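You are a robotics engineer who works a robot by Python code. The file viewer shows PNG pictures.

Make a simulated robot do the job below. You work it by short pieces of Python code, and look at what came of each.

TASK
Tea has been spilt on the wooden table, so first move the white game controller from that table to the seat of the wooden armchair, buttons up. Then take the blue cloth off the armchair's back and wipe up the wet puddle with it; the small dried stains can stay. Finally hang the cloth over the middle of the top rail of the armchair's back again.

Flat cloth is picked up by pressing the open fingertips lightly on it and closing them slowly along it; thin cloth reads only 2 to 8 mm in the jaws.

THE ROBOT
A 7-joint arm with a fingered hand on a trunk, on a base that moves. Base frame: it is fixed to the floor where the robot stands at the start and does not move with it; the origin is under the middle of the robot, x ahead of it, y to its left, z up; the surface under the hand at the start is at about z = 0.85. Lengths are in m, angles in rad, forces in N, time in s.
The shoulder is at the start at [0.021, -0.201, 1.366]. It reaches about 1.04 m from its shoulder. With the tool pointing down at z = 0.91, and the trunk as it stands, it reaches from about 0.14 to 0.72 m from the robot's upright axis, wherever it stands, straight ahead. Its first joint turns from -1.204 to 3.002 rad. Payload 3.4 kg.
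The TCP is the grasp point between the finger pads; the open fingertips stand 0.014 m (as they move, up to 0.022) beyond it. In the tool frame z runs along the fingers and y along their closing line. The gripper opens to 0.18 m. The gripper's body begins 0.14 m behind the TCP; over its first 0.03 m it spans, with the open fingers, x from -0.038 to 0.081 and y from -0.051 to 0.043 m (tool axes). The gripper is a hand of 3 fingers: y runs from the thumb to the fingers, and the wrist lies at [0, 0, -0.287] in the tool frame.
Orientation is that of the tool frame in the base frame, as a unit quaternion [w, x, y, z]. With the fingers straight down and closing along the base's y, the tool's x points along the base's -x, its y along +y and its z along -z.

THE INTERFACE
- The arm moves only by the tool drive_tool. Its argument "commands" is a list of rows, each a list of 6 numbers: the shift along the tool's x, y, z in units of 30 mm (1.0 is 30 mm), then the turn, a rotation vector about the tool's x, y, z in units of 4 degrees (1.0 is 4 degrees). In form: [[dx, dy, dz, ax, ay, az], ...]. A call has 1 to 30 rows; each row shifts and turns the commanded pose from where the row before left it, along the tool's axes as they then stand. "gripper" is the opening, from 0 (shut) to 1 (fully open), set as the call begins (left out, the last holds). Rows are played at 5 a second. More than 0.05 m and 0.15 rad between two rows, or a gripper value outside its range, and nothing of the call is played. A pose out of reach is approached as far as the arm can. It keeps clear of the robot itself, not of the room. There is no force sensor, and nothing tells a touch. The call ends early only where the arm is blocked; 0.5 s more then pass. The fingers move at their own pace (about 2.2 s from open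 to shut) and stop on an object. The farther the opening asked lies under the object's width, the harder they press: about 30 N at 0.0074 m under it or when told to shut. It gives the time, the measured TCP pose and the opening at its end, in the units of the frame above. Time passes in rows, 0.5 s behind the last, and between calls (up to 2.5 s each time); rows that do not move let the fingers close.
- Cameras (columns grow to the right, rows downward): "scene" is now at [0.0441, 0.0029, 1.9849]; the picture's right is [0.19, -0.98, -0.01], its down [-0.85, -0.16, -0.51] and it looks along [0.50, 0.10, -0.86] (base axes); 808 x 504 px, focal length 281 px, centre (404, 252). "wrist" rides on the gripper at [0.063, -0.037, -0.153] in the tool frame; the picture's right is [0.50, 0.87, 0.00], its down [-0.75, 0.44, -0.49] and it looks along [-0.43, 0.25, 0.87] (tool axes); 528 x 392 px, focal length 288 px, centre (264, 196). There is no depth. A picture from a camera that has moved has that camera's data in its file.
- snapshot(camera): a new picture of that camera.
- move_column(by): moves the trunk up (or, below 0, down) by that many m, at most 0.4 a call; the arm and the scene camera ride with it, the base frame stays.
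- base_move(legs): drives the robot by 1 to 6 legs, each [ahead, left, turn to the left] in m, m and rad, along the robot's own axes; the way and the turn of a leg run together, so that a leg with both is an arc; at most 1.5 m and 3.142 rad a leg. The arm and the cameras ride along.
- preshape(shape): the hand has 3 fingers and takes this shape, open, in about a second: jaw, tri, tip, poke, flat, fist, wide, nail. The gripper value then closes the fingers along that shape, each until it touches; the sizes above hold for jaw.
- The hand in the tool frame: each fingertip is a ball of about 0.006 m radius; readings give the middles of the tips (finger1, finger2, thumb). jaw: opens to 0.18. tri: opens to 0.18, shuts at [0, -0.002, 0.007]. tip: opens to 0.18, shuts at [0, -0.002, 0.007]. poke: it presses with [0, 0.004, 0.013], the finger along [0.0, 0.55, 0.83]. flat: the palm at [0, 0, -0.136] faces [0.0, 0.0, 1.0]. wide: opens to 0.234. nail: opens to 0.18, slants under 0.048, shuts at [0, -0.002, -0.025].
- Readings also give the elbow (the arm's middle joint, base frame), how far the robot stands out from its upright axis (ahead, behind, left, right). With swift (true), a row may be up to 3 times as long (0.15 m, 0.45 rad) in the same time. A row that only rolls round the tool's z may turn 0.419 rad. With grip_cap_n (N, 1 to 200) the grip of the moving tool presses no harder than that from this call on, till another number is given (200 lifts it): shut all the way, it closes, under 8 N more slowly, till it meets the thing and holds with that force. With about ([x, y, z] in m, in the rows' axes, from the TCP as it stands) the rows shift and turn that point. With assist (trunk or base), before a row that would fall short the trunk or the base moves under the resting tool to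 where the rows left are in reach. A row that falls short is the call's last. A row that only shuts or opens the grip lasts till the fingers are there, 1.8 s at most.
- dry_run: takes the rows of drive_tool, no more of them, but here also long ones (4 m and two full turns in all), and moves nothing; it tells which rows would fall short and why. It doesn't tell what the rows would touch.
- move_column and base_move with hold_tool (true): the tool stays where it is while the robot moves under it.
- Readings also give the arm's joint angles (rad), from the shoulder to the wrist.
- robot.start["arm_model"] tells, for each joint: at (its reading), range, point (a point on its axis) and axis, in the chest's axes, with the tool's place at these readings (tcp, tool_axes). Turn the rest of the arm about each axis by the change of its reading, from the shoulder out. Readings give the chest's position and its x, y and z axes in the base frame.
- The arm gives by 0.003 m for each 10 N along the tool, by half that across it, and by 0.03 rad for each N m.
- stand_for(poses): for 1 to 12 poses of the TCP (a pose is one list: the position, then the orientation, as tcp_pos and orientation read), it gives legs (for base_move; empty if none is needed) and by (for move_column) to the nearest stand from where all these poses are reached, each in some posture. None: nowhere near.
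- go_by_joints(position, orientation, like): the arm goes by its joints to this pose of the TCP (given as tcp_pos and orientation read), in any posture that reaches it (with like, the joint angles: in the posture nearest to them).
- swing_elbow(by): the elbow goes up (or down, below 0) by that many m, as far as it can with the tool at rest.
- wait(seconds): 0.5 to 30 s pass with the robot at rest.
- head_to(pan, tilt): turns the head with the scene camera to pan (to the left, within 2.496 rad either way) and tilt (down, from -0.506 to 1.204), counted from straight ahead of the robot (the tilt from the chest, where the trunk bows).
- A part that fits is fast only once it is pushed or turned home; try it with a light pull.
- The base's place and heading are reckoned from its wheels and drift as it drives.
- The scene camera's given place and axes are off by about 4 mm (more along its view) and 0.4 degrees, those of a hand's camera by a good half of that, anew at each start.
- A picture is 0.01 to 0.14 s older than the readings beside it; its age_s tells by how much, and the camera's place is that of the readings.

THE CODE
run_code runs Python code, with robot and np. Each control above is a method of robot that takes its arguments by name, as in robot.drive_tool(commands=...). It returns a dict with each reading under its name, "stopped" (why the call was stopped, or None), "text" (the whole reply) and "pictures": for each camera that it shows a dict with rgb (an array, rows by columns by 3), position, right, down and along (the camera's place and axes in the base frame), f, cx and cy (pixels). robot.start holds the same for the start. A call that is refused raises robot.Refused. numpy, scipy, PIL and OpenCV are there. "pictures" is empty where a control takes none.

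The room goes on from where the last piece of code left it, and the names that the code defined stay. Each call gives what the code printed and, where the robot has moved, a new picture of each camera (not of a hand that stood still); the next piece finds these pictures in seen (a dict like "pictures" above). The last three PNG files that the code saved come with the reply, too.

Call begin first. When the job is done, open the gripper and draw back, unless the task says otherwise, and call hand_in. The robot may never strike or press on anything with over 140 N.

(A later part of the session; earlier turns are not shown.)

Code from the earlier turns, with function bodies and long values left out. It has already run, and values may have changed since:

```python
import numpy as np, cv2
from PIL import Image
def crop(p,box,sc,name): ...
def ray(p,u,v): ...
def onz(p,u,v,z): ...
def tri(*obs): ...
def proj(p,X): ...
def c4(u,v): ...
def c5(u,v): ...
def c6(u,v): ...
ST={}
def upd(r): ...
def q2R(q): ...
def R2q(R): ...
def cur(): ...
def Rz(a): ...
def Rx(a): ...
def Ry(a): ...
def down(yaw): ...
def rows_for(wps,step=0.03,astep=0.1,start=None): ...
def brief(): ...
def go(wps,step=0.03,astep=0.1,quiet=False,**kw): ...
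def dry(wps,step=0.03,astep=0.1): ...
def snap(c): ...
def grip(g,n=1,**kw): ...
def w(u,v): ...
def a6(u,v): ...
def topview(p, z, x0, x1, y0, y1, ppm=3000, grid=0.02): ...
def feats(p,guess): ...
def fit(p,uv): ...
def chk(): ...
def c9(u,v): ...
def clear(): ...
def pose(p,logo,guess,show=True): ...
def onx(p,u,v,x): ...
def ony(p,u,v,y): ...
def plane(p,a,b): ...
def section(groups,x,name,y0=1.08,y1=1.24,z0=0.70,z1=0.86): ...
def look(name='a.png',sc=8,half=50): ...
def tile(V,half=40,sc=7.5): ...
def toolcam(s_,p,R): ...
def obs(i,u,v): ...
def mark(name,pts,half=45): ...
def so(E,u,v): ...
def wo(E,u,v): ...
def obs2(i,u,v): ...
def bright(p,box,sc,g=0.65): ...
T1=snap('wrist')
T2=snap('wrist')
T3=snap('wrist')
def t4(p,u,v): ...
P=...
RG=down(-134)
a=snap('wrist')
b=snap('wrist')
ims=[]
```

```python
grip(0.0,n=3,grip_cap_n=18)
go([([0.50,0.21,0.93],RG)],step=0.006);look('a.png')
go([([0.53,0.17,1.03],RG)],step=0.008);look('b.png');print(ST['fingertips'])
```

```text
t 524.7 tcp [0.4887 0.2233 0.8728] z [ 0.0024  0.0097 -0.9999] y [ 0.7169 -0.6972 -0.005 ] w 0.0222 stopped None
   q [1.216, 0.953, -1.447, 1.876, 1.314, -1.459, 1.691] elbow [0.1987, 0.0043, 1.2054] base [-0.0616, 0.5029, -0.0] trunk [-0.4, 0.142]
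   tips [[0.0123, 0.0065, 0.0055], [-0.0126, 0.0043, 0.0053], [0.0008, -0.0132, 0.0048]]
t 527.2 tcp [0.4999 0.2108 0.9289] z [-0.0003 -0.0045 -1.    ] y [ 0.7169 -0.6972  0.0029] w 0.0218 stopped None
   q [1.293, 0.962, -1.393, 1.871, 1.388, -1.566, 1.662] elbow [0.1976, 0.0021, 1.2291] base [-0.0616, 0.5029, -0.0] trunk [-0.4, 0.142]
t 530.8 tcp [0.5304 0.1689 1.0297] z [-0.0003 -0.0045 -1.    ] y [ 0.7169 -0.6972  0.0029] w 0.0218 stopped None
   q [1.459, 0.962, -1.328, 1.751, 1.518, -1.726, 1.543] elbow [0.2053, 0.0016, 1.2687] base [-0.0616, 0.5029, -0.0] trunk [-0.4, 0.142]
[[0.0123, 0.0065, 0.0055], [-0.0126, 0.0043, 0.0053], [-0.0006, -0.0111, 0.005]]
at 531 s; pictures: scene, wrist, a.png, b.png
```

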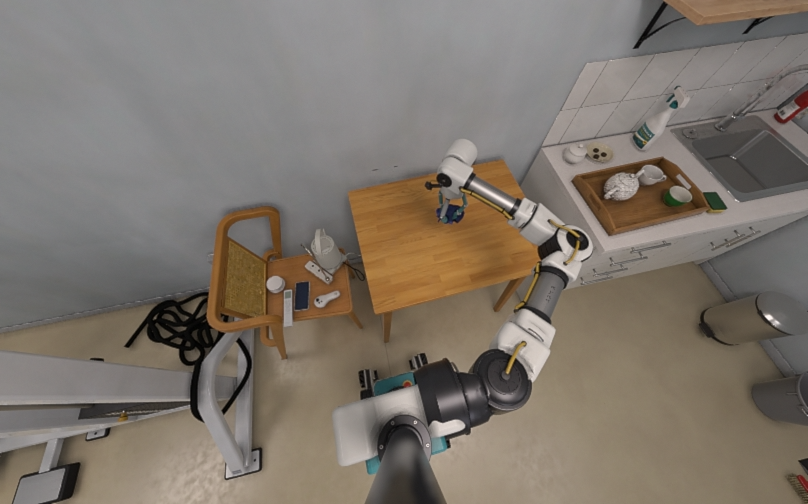

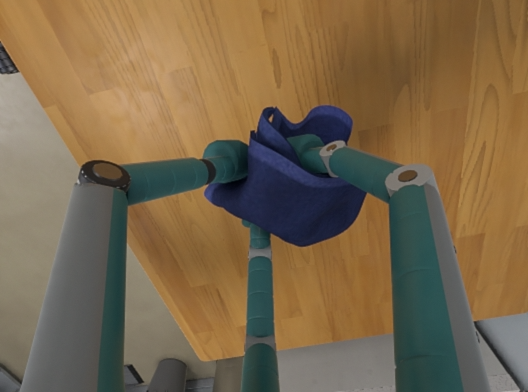

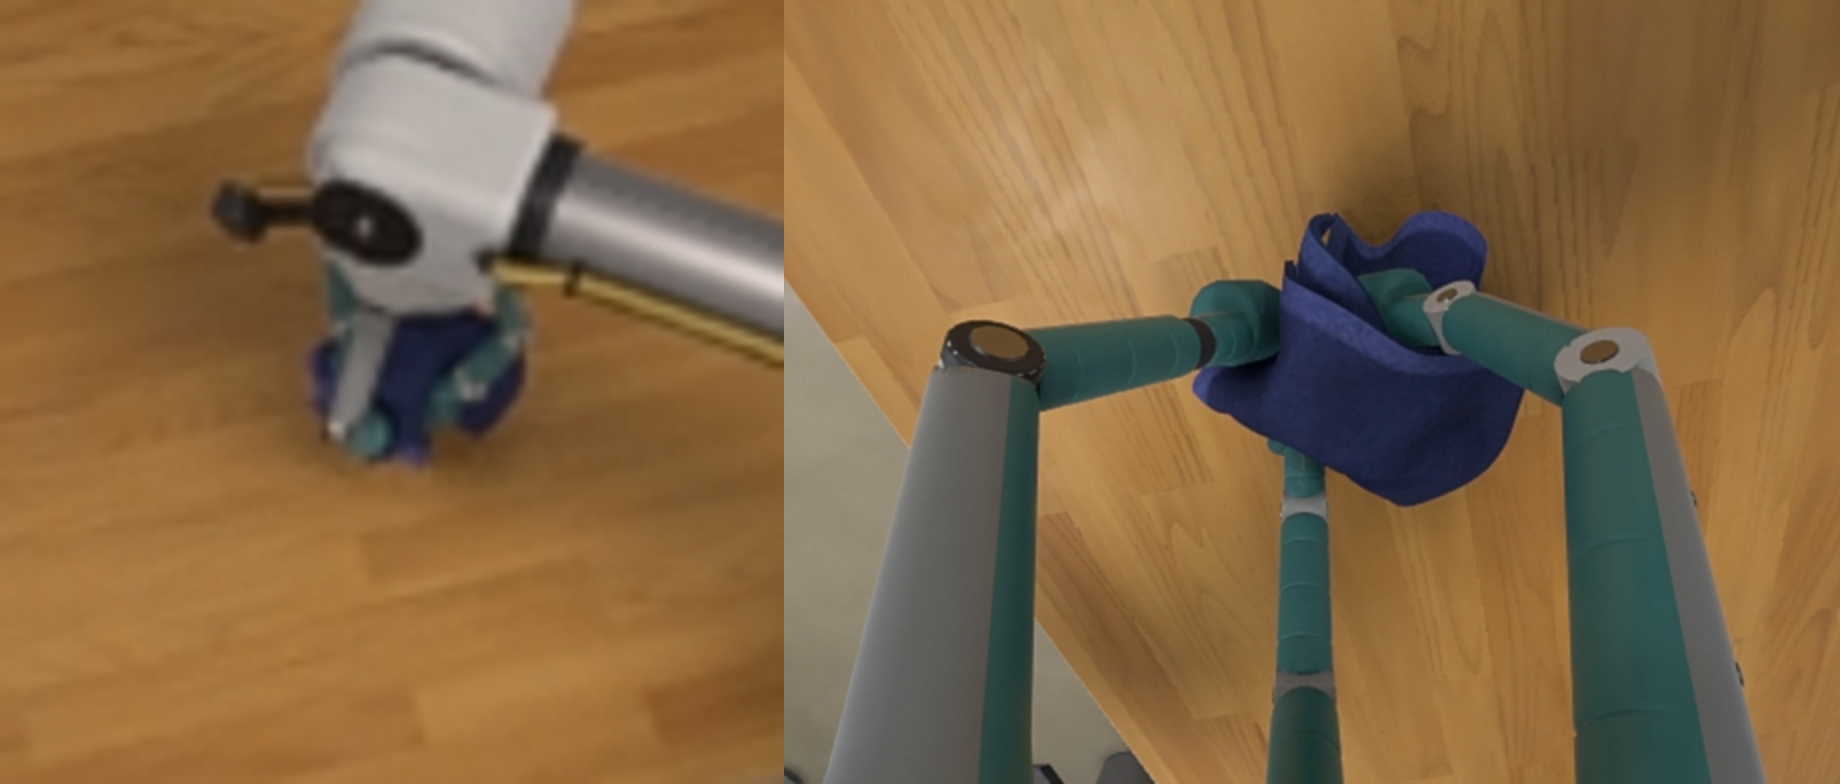

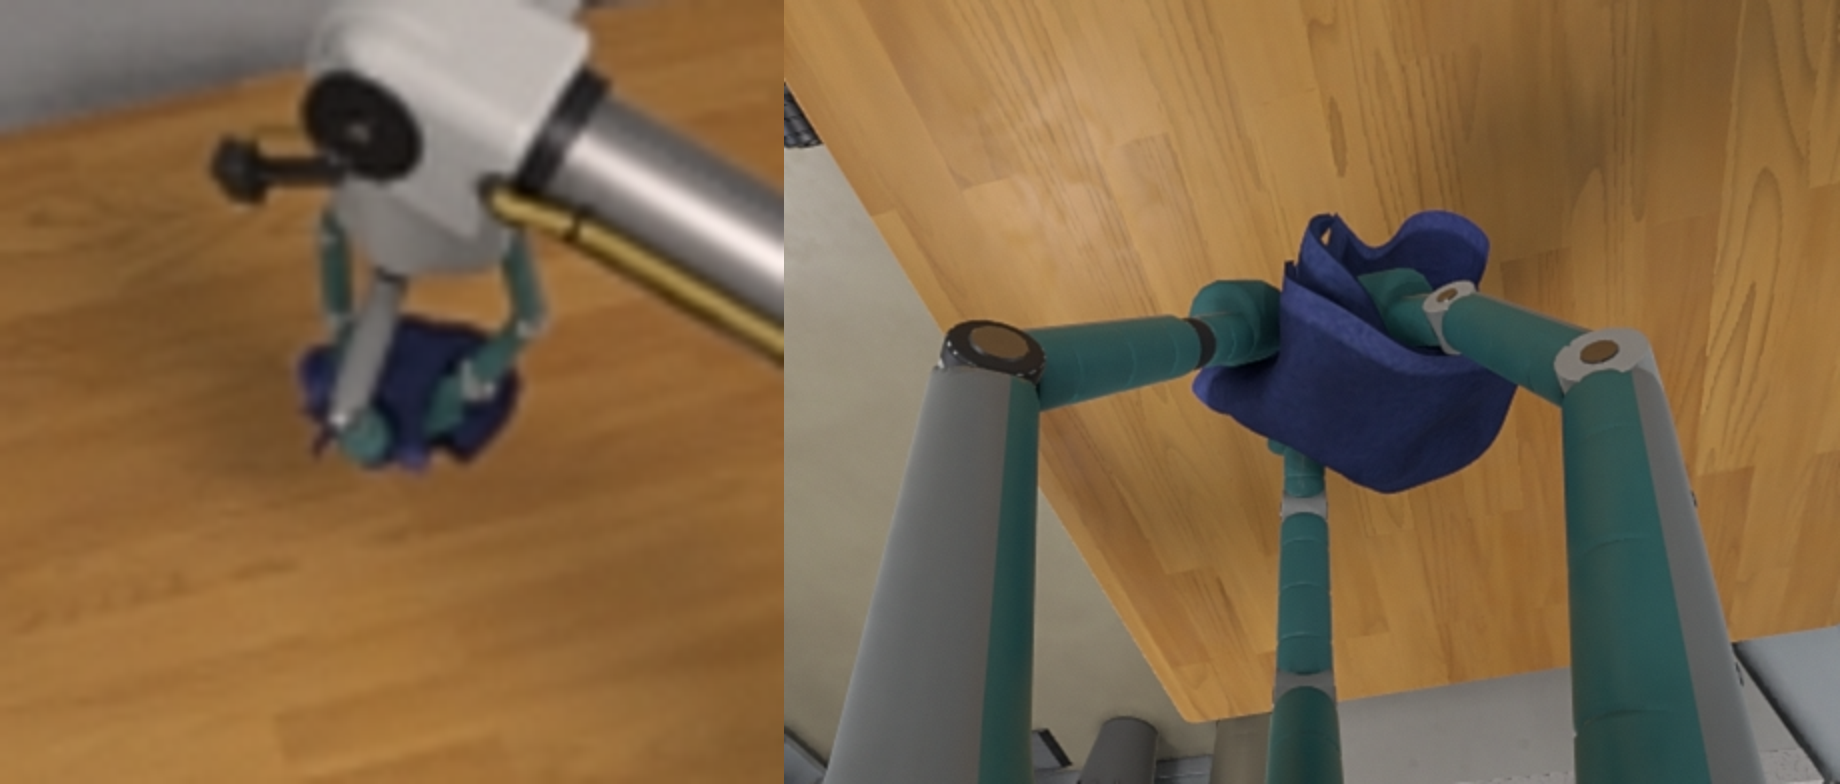

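```python
V3=[]
for yaw in (-70,0,50):
    go([([0.53,0.25,1.08],down(yaw))],astep=0.08,step=0.015,quiet=True);upd(robot.wait(seconds=0.7))
    V3.append((snap('scene'),*cur()))
brief()
ims=[(255*(i/255.)**0.6).astype(np.uint8) for i in tile(V3,half=30,sc=10)]
Image.fromarray(np.hstack(ims)).save('a.png')
```

```text
t 543.4 tcp [0.5301 0.251  1.0796] z [-0.0045  0.0001 -1.    ] y [-0.7695  0.6386  0.0035] w 0.0034 stopped None
   q [1.515, 0.829, -1.283, 1.778, 1.573, -1.815, -1.511] elbow [0.2449, 0.0377, 1.2854] base [-0.0616, 0.5029, -0.0] trunk [-0.4, 0.142]
at 543 s; pictures: scene, wrist, a.png
```

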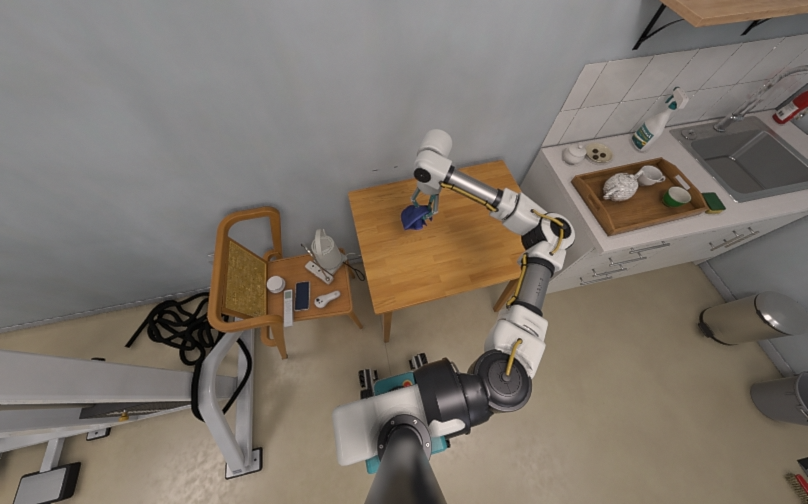

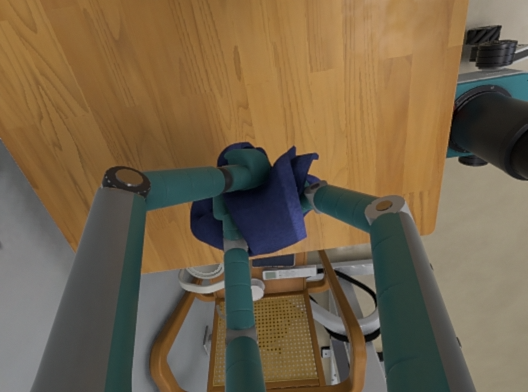

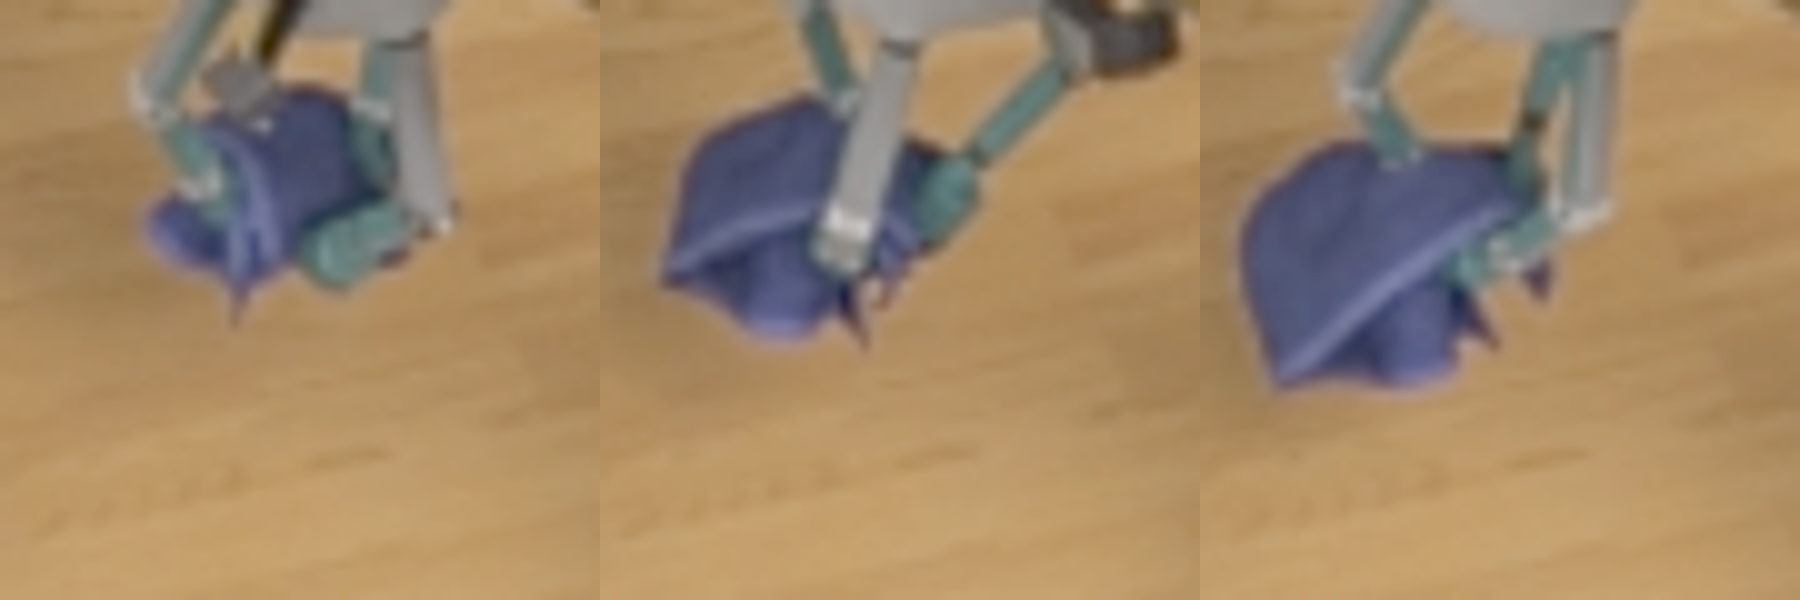

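```python
print(ST['fingertips'])
go([([0.48,0.30,0.99],down(50))],step=0.012)
go([([0.52,0.265,0.92],down(50)),([0.55,0.24,0.892],down(50))],step=0.007)
look('a.png')
grip(0.3,n=4);grip(0.65,n=4)
go([([0.55,0.24,0.96],down(50))],step=0.008)
go([([0.48,0.25,0.97],down(-30))],step=0.02,gripper=1.0,astep=0.12)
s_,wr=look('b.png',half=60)
Image.fromarray((255*(topview(wr,0.86,0.38,0.68,0.12,0.44,3000,0.02)/255.)**0.7).astype(np.uint8)).save('c.png')
```

```text
[[-0.0137, 0.0138, 0.0025], [-0.0144, -0.0146, 0.0041], [0.0001, -0.0013, 0.0044]]
t 545.8 tcp [0.4811 0.3001 0.9905] z [ 0.0053 -0.0019 -1.    ] y [-0.7638  0.6455 -0.0053] w 0.0031 stopped None
   q [1.412, 0.855, -1.375, 2.0, 1.482, -1.677, -1.316] elbow [0.2342, 0.0307, 1.2466] base [-0.0616, 0.5029, -0.0] trunk [-0.4, 0.142]
t 550.4 tcp [0.5479 0.2409 0.8922] z [ 0.  0. -1.] y [-0.7678  0.6407  0.    ] w 0.0028 stopped None
   q [1.288, 0.812, -1.428, 1.679, 1.354, -1.52, -1.59] elbow [0.2399, 0.0437, 1.2059] base [-0.0616, 0.5029, -0.0] trunk [-0.394, 0.148]
t 552.4 tcp [0.5482 0.2411 0.8922] z [-0.0008  0.0018 -1.    ] y [-0.7667  0.6421  0.0018] w 0.0549 stopped None
   q [1.288, 0.81, -1.428, 1.679, 1.354, -1.52, -1.588] elbow [0.2399, 0.0437, 1.2059] base [-0.0616, 0.5029, -0.0] trunk [-0.394, 0.148]
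   tips [[0.0287, 0.017, 0.0068], [-0.0282, 0.0171, 0.0066], [0.0003, -0.0345, 0.0066]]
t 554.2 tcp [0.5481 0.241  0.8922] z [-0.0008  0.0018 -1.    ] y [-0.7667  0.6421  0.0018] w 0.1168 stopped None
   q [1.288, 0.81, -1.428, 1.679, 1.354, -1.52, -1.588] elbow [0.2399, 0.0437, 1.2059] base [-0.0616, 0.5029, -0.0] trunk [-0.394, 0.148]
   tips [[0.0563, 0.0321, 0.0064], [-0.0558, 0.0312, 0.0075], [0.0007, -0.0652, 0.0067]]
t 556.5 tcp [0.5507 0.2403 0.9597] z [-0.0008  0.0018 -1.    ] y [-0.7667  0.6421  0.0018] w 0.1173 stopped None
   q [1.379, 0.82, -1.388, 1.703, 1.429, -1.62, -1.58] elbow [0.2445, 0.0403, 1.2341] base [-0.0616, 0.5029, -0.0] trunk [-0.394, 0.148]
t 559.6 tcp [0.4796 0.2505 0.971 ] z [ 0.0014 -0.0024 -1.    ] y [ 0.5003  0.8659 -0.0014] w 0.1801 stopped None
   q [1.339, 0.942, -1.337, 1.988, 1.443, -1.662, -0.03] elbow [0.2058, 0.0063, 1.2335] base [-0.0617, 0.5029, -0.0] trunk [-0.394, 0.148]
at 560 s; pictures: scene, wrist, a.png, b.png, c.png
```

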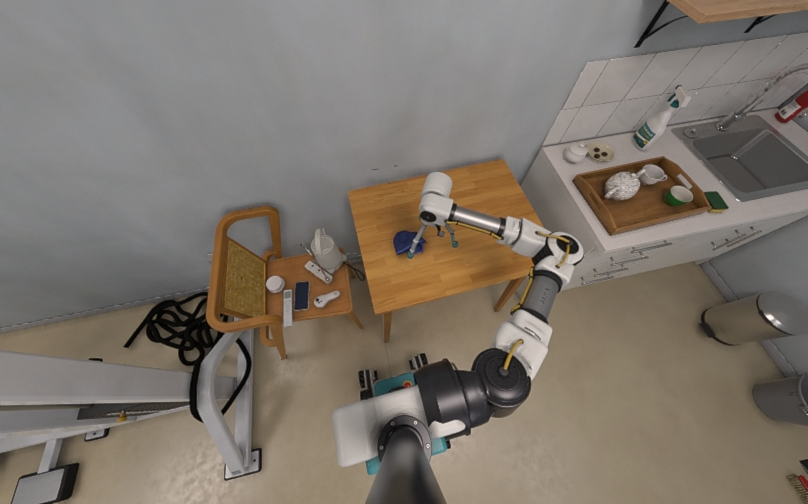

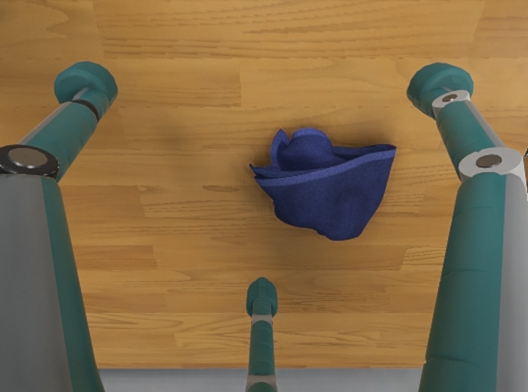

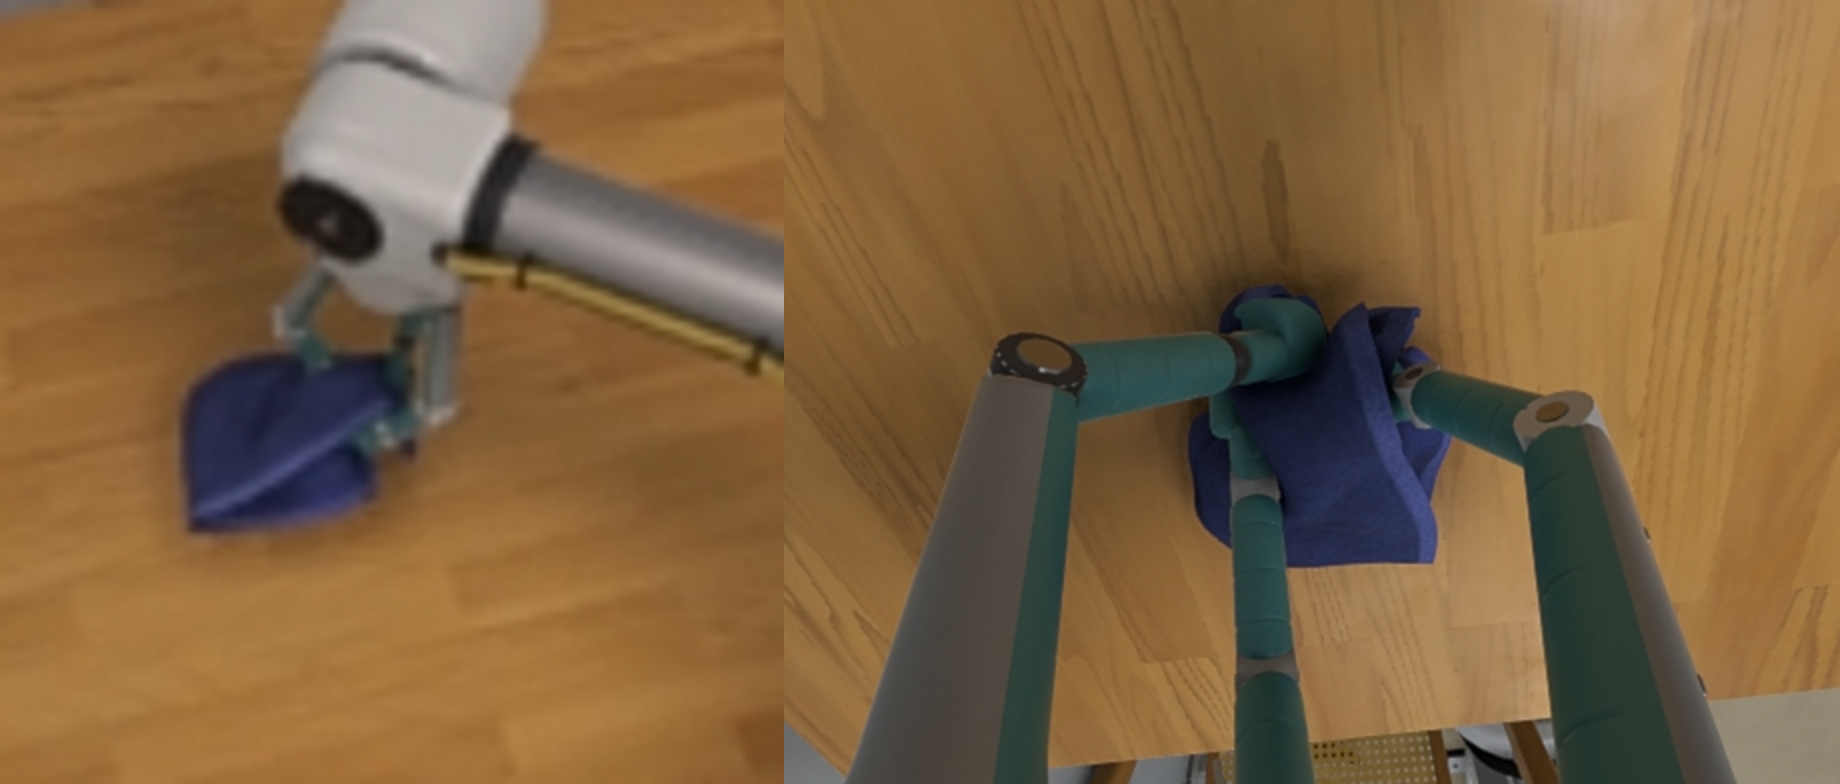

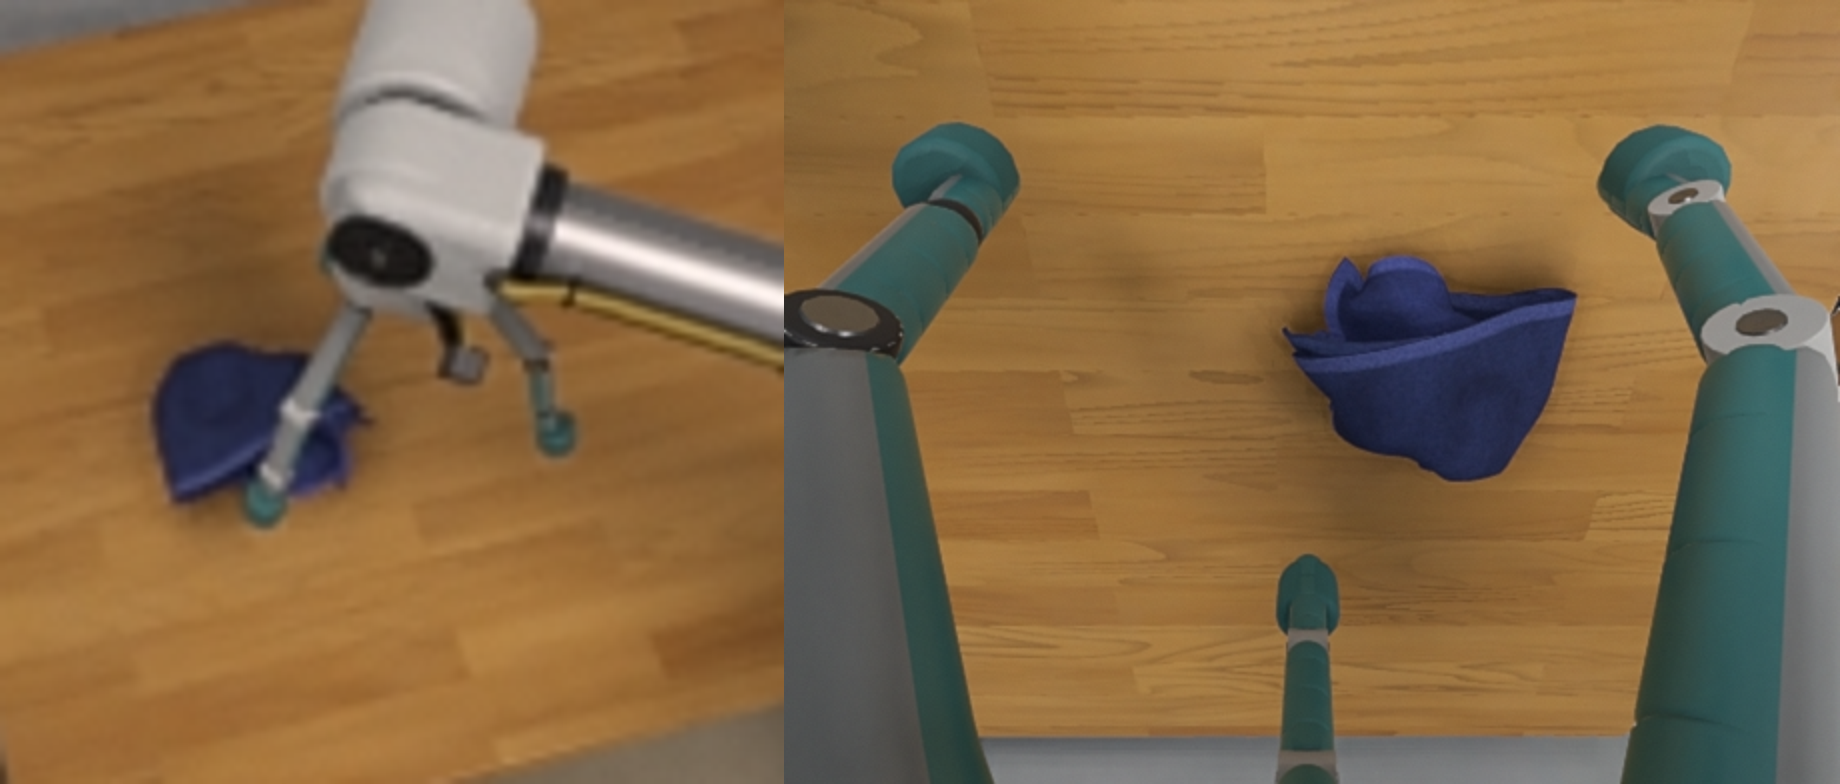

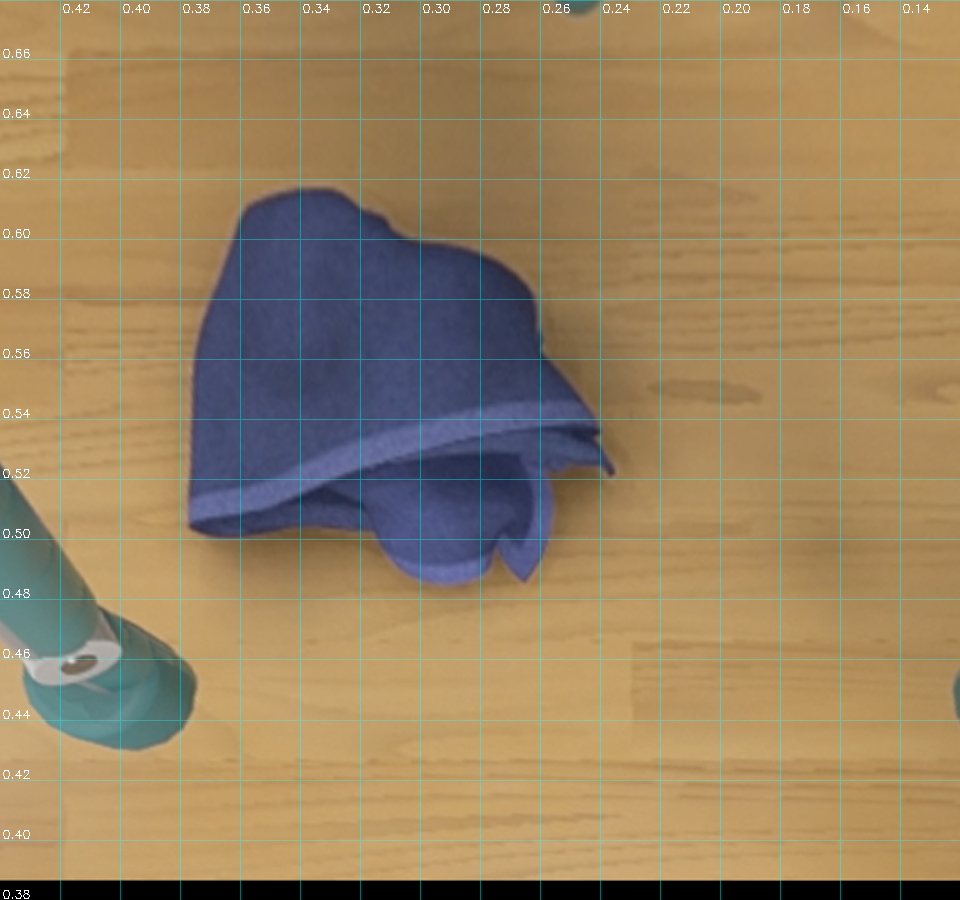

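```python
U0=wr
go([([0.52,0.21,0.935],down(30))],step=0.02,astep=0.12);U1=snap('wrist')
go([([0.50,0.27,0.935],down(-70))],step=0.02,astep=0.12);U2=snap('wrist')
go([([0.57,0.22,0.935],down(100))],step=0.02,astep=0.13);U3=snap('wrist')
for nm,p in (('a.png',U1),('b.png',U2),('c.png',U3)): Image.fromarray(bright(p,(110,20,420,300),4)).save(nm)
```

```text
t 561.9 tcp [0.5209 0.2089 0.9343] z [-0.0068  0.0023 -1.    ] y [-0.4986  0.8668  0.0054] w 0.1801 stopped None
   q [1.344, 0.925, -1.401, 1.798, 1.422, -1.581, -1.241] elbow [0.2121, 0.0127, 1.2297] base [-0.0616, 0.5029, -0.0] trunk [-0.394, 0.148]
t 565.5 tcp [0.5    0.2705 0.9358] z [ 0.0011  0.0016 -1.    ] y [0.9385 0.3454 0.0016] w 0.1801 stopped None
   q [1.258, 0.862, -1.321, 1.908, 1.365, -1.637, 0.654] elbow [0.2237, 0.0294, 1.2077] base [-0.0616, 0.5029, -0.0] trunk [-0.394, 0.148]
t 570.7 tcp [0.5701 0.2188 0.934 ] z [ 0.0015 -0.0013 -1.    ] y [-0.9854 -0.1705 -0.0013] w 0.1801 stopped None
   q [1.375, 0.808, -1.435, 1.607, 1.417, -1.56, -2.525] elbow [0.2419, 0.0448, 1.2325] base [-0.0616, 0.5029, -0.0] trunk [-0.394, 0.148]
at 571 s; pictures: scene, wrist, a.png, b.png, c.png
```

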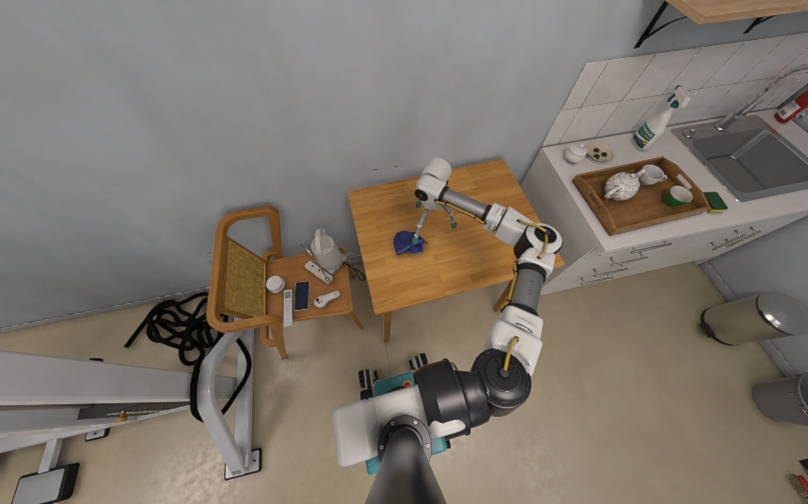

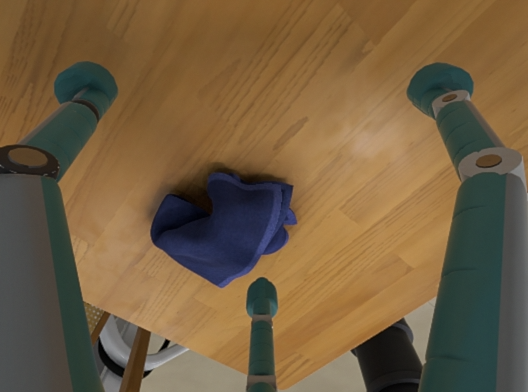

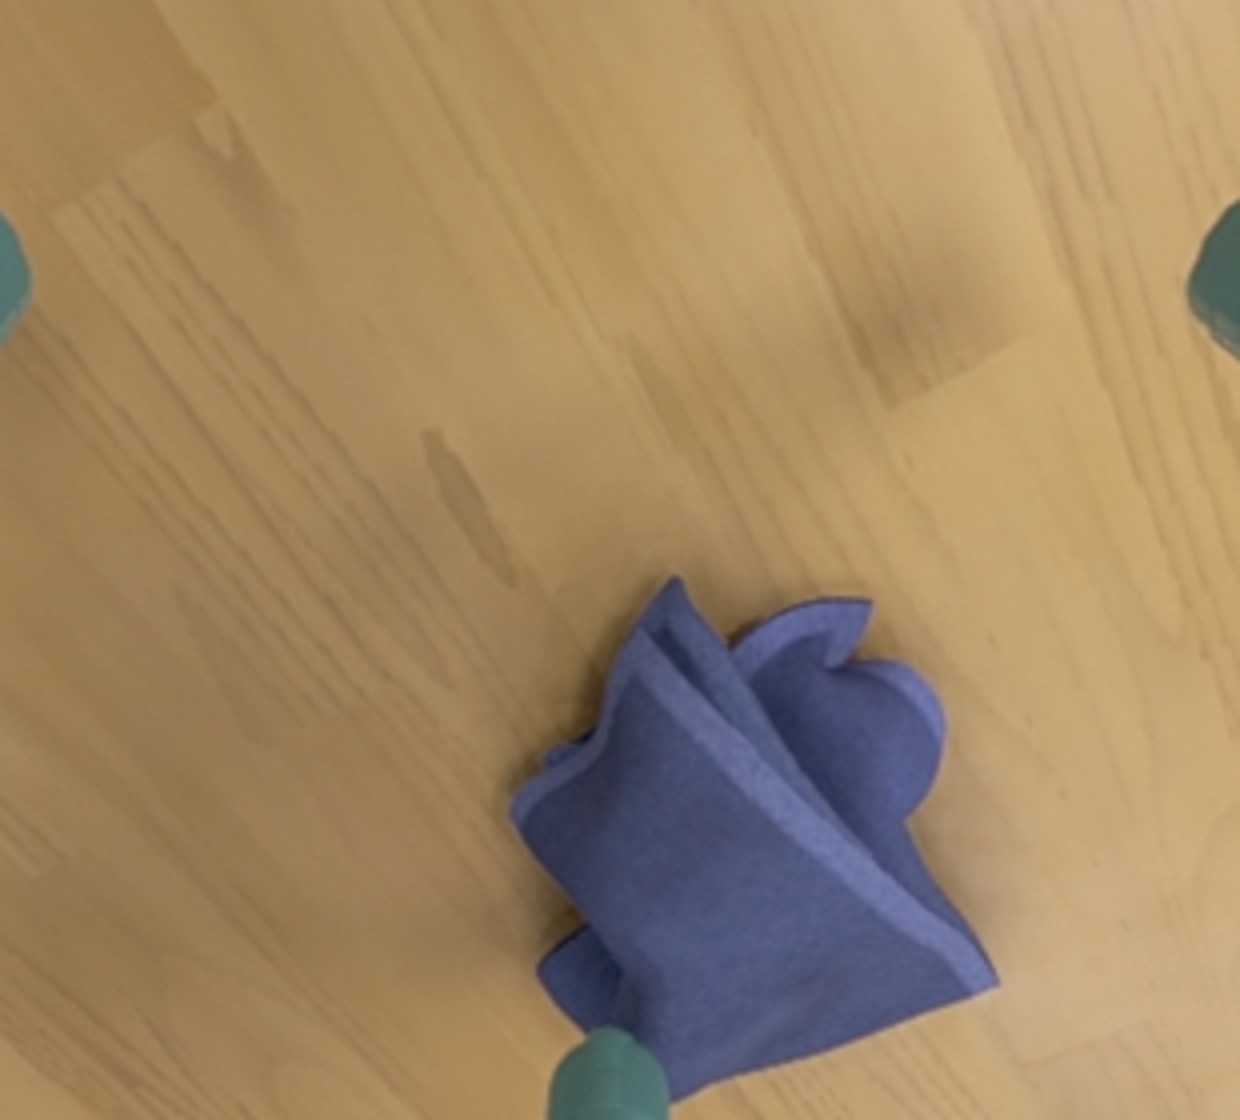

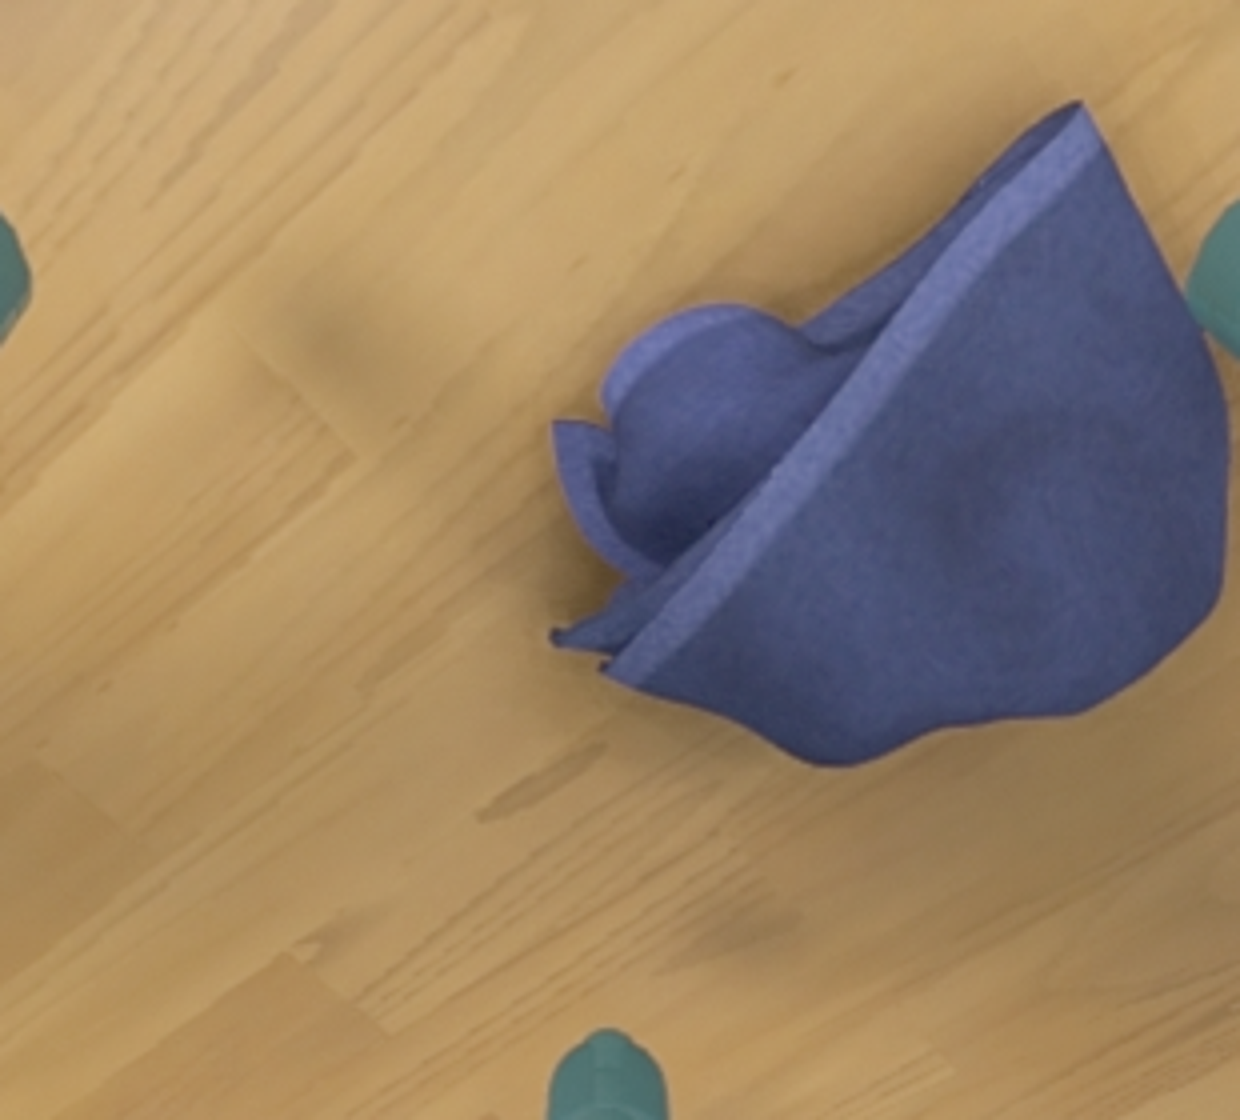

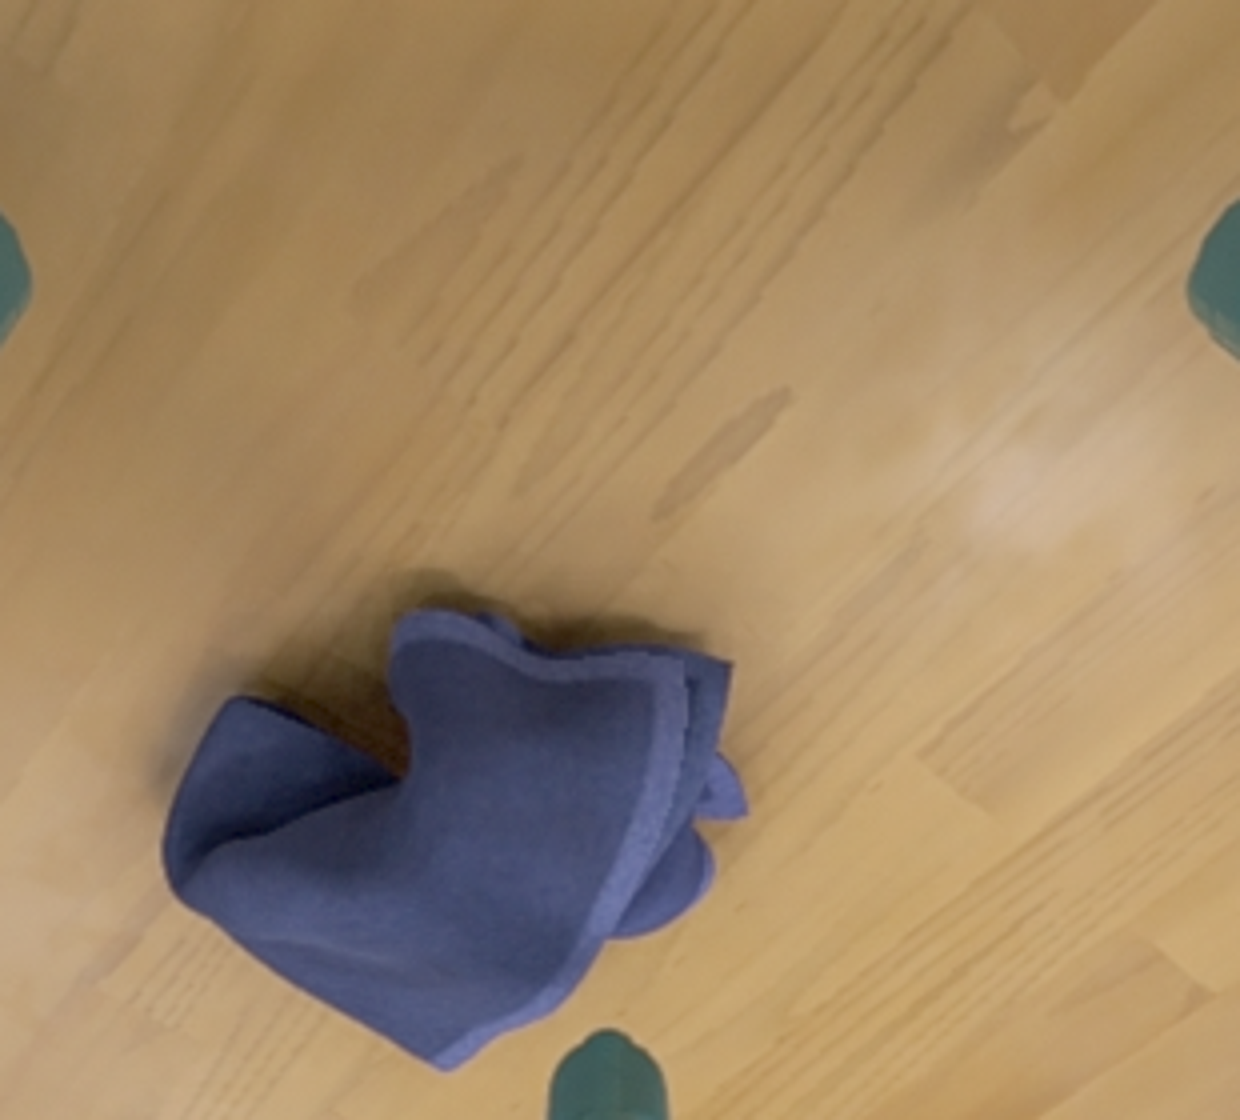

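```python
np.set_printoptions(precision=4,suppress=True)
print('top',tri(t4(U1,641,630),t4(U2,603,668),t4(U3,684,660)))
print('2nd',tri(t4(U1,676,576),t4(U2,552,636),t4(U3,733,662)))
print('F',tri(t4(U1,872,599),t4(U2,553,421),t4(U3,747,815)))
print('left',tri(t4(U1,511,812),t4(U3,400,620)))
print('apex',tri(t4(U1,998,984),t4(U2,1081,101),t4(U3,445,1070)))
for i,U in enumerate([U1,U2,U3]):
    Image.fromarray(U['rgb']).crop((110,20,420,300)).resize((1240,1120),Image.BICUBIC).save(f'u{i}.png')
    print(U['position'],U['along'])
brief()
```

```text
top (array([0.5331, 0.2414, 0.8667]), array([0.0006, 0.0002, 0.0006]))
2nd (array([0.522 , 0.2365, 0.8613]), array([0.0006, 0.0004, 0.0009]))
F (array([0.488 , 0.2666, 0.8545]), array([0.0014, 0.0007, 0.0018]))
left (array([0.5851, 0.2732, 0.8606]), array([0.003, 0.003]))
apex (array([0.5021, 0.3737, 0.8681]), array([0.0018, 0.0008, 0.0012]))
[0.4863 0.146  1.0862] [ 0.2403  0.4278 -0.8714]
[0.4449 0.3173 1.0879] [ 0.3805 -0.3128 -0.8703]
[0.6172 0.164  1.088 ] [-0.3146  0.3774 -0.871 ]
t 570.7 tcp [0.5701 0.2188 0.934 ] z [ 0.0015 -0.0013 -1.    ] y [-0.9854 -0.1705 -0.0013] w 0.1801 stopped None
   q [1.375, 0.808, -1.435, 1.607, 1.417, -1.56, -2.525] elbow [0.2419, 0.0448, 1.2325] base [-0.0616, 0.5029, -0.0] trunk [-0.394, 0.148]
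at 571 s; pictures: u0.png, u1.png, u2.png
```

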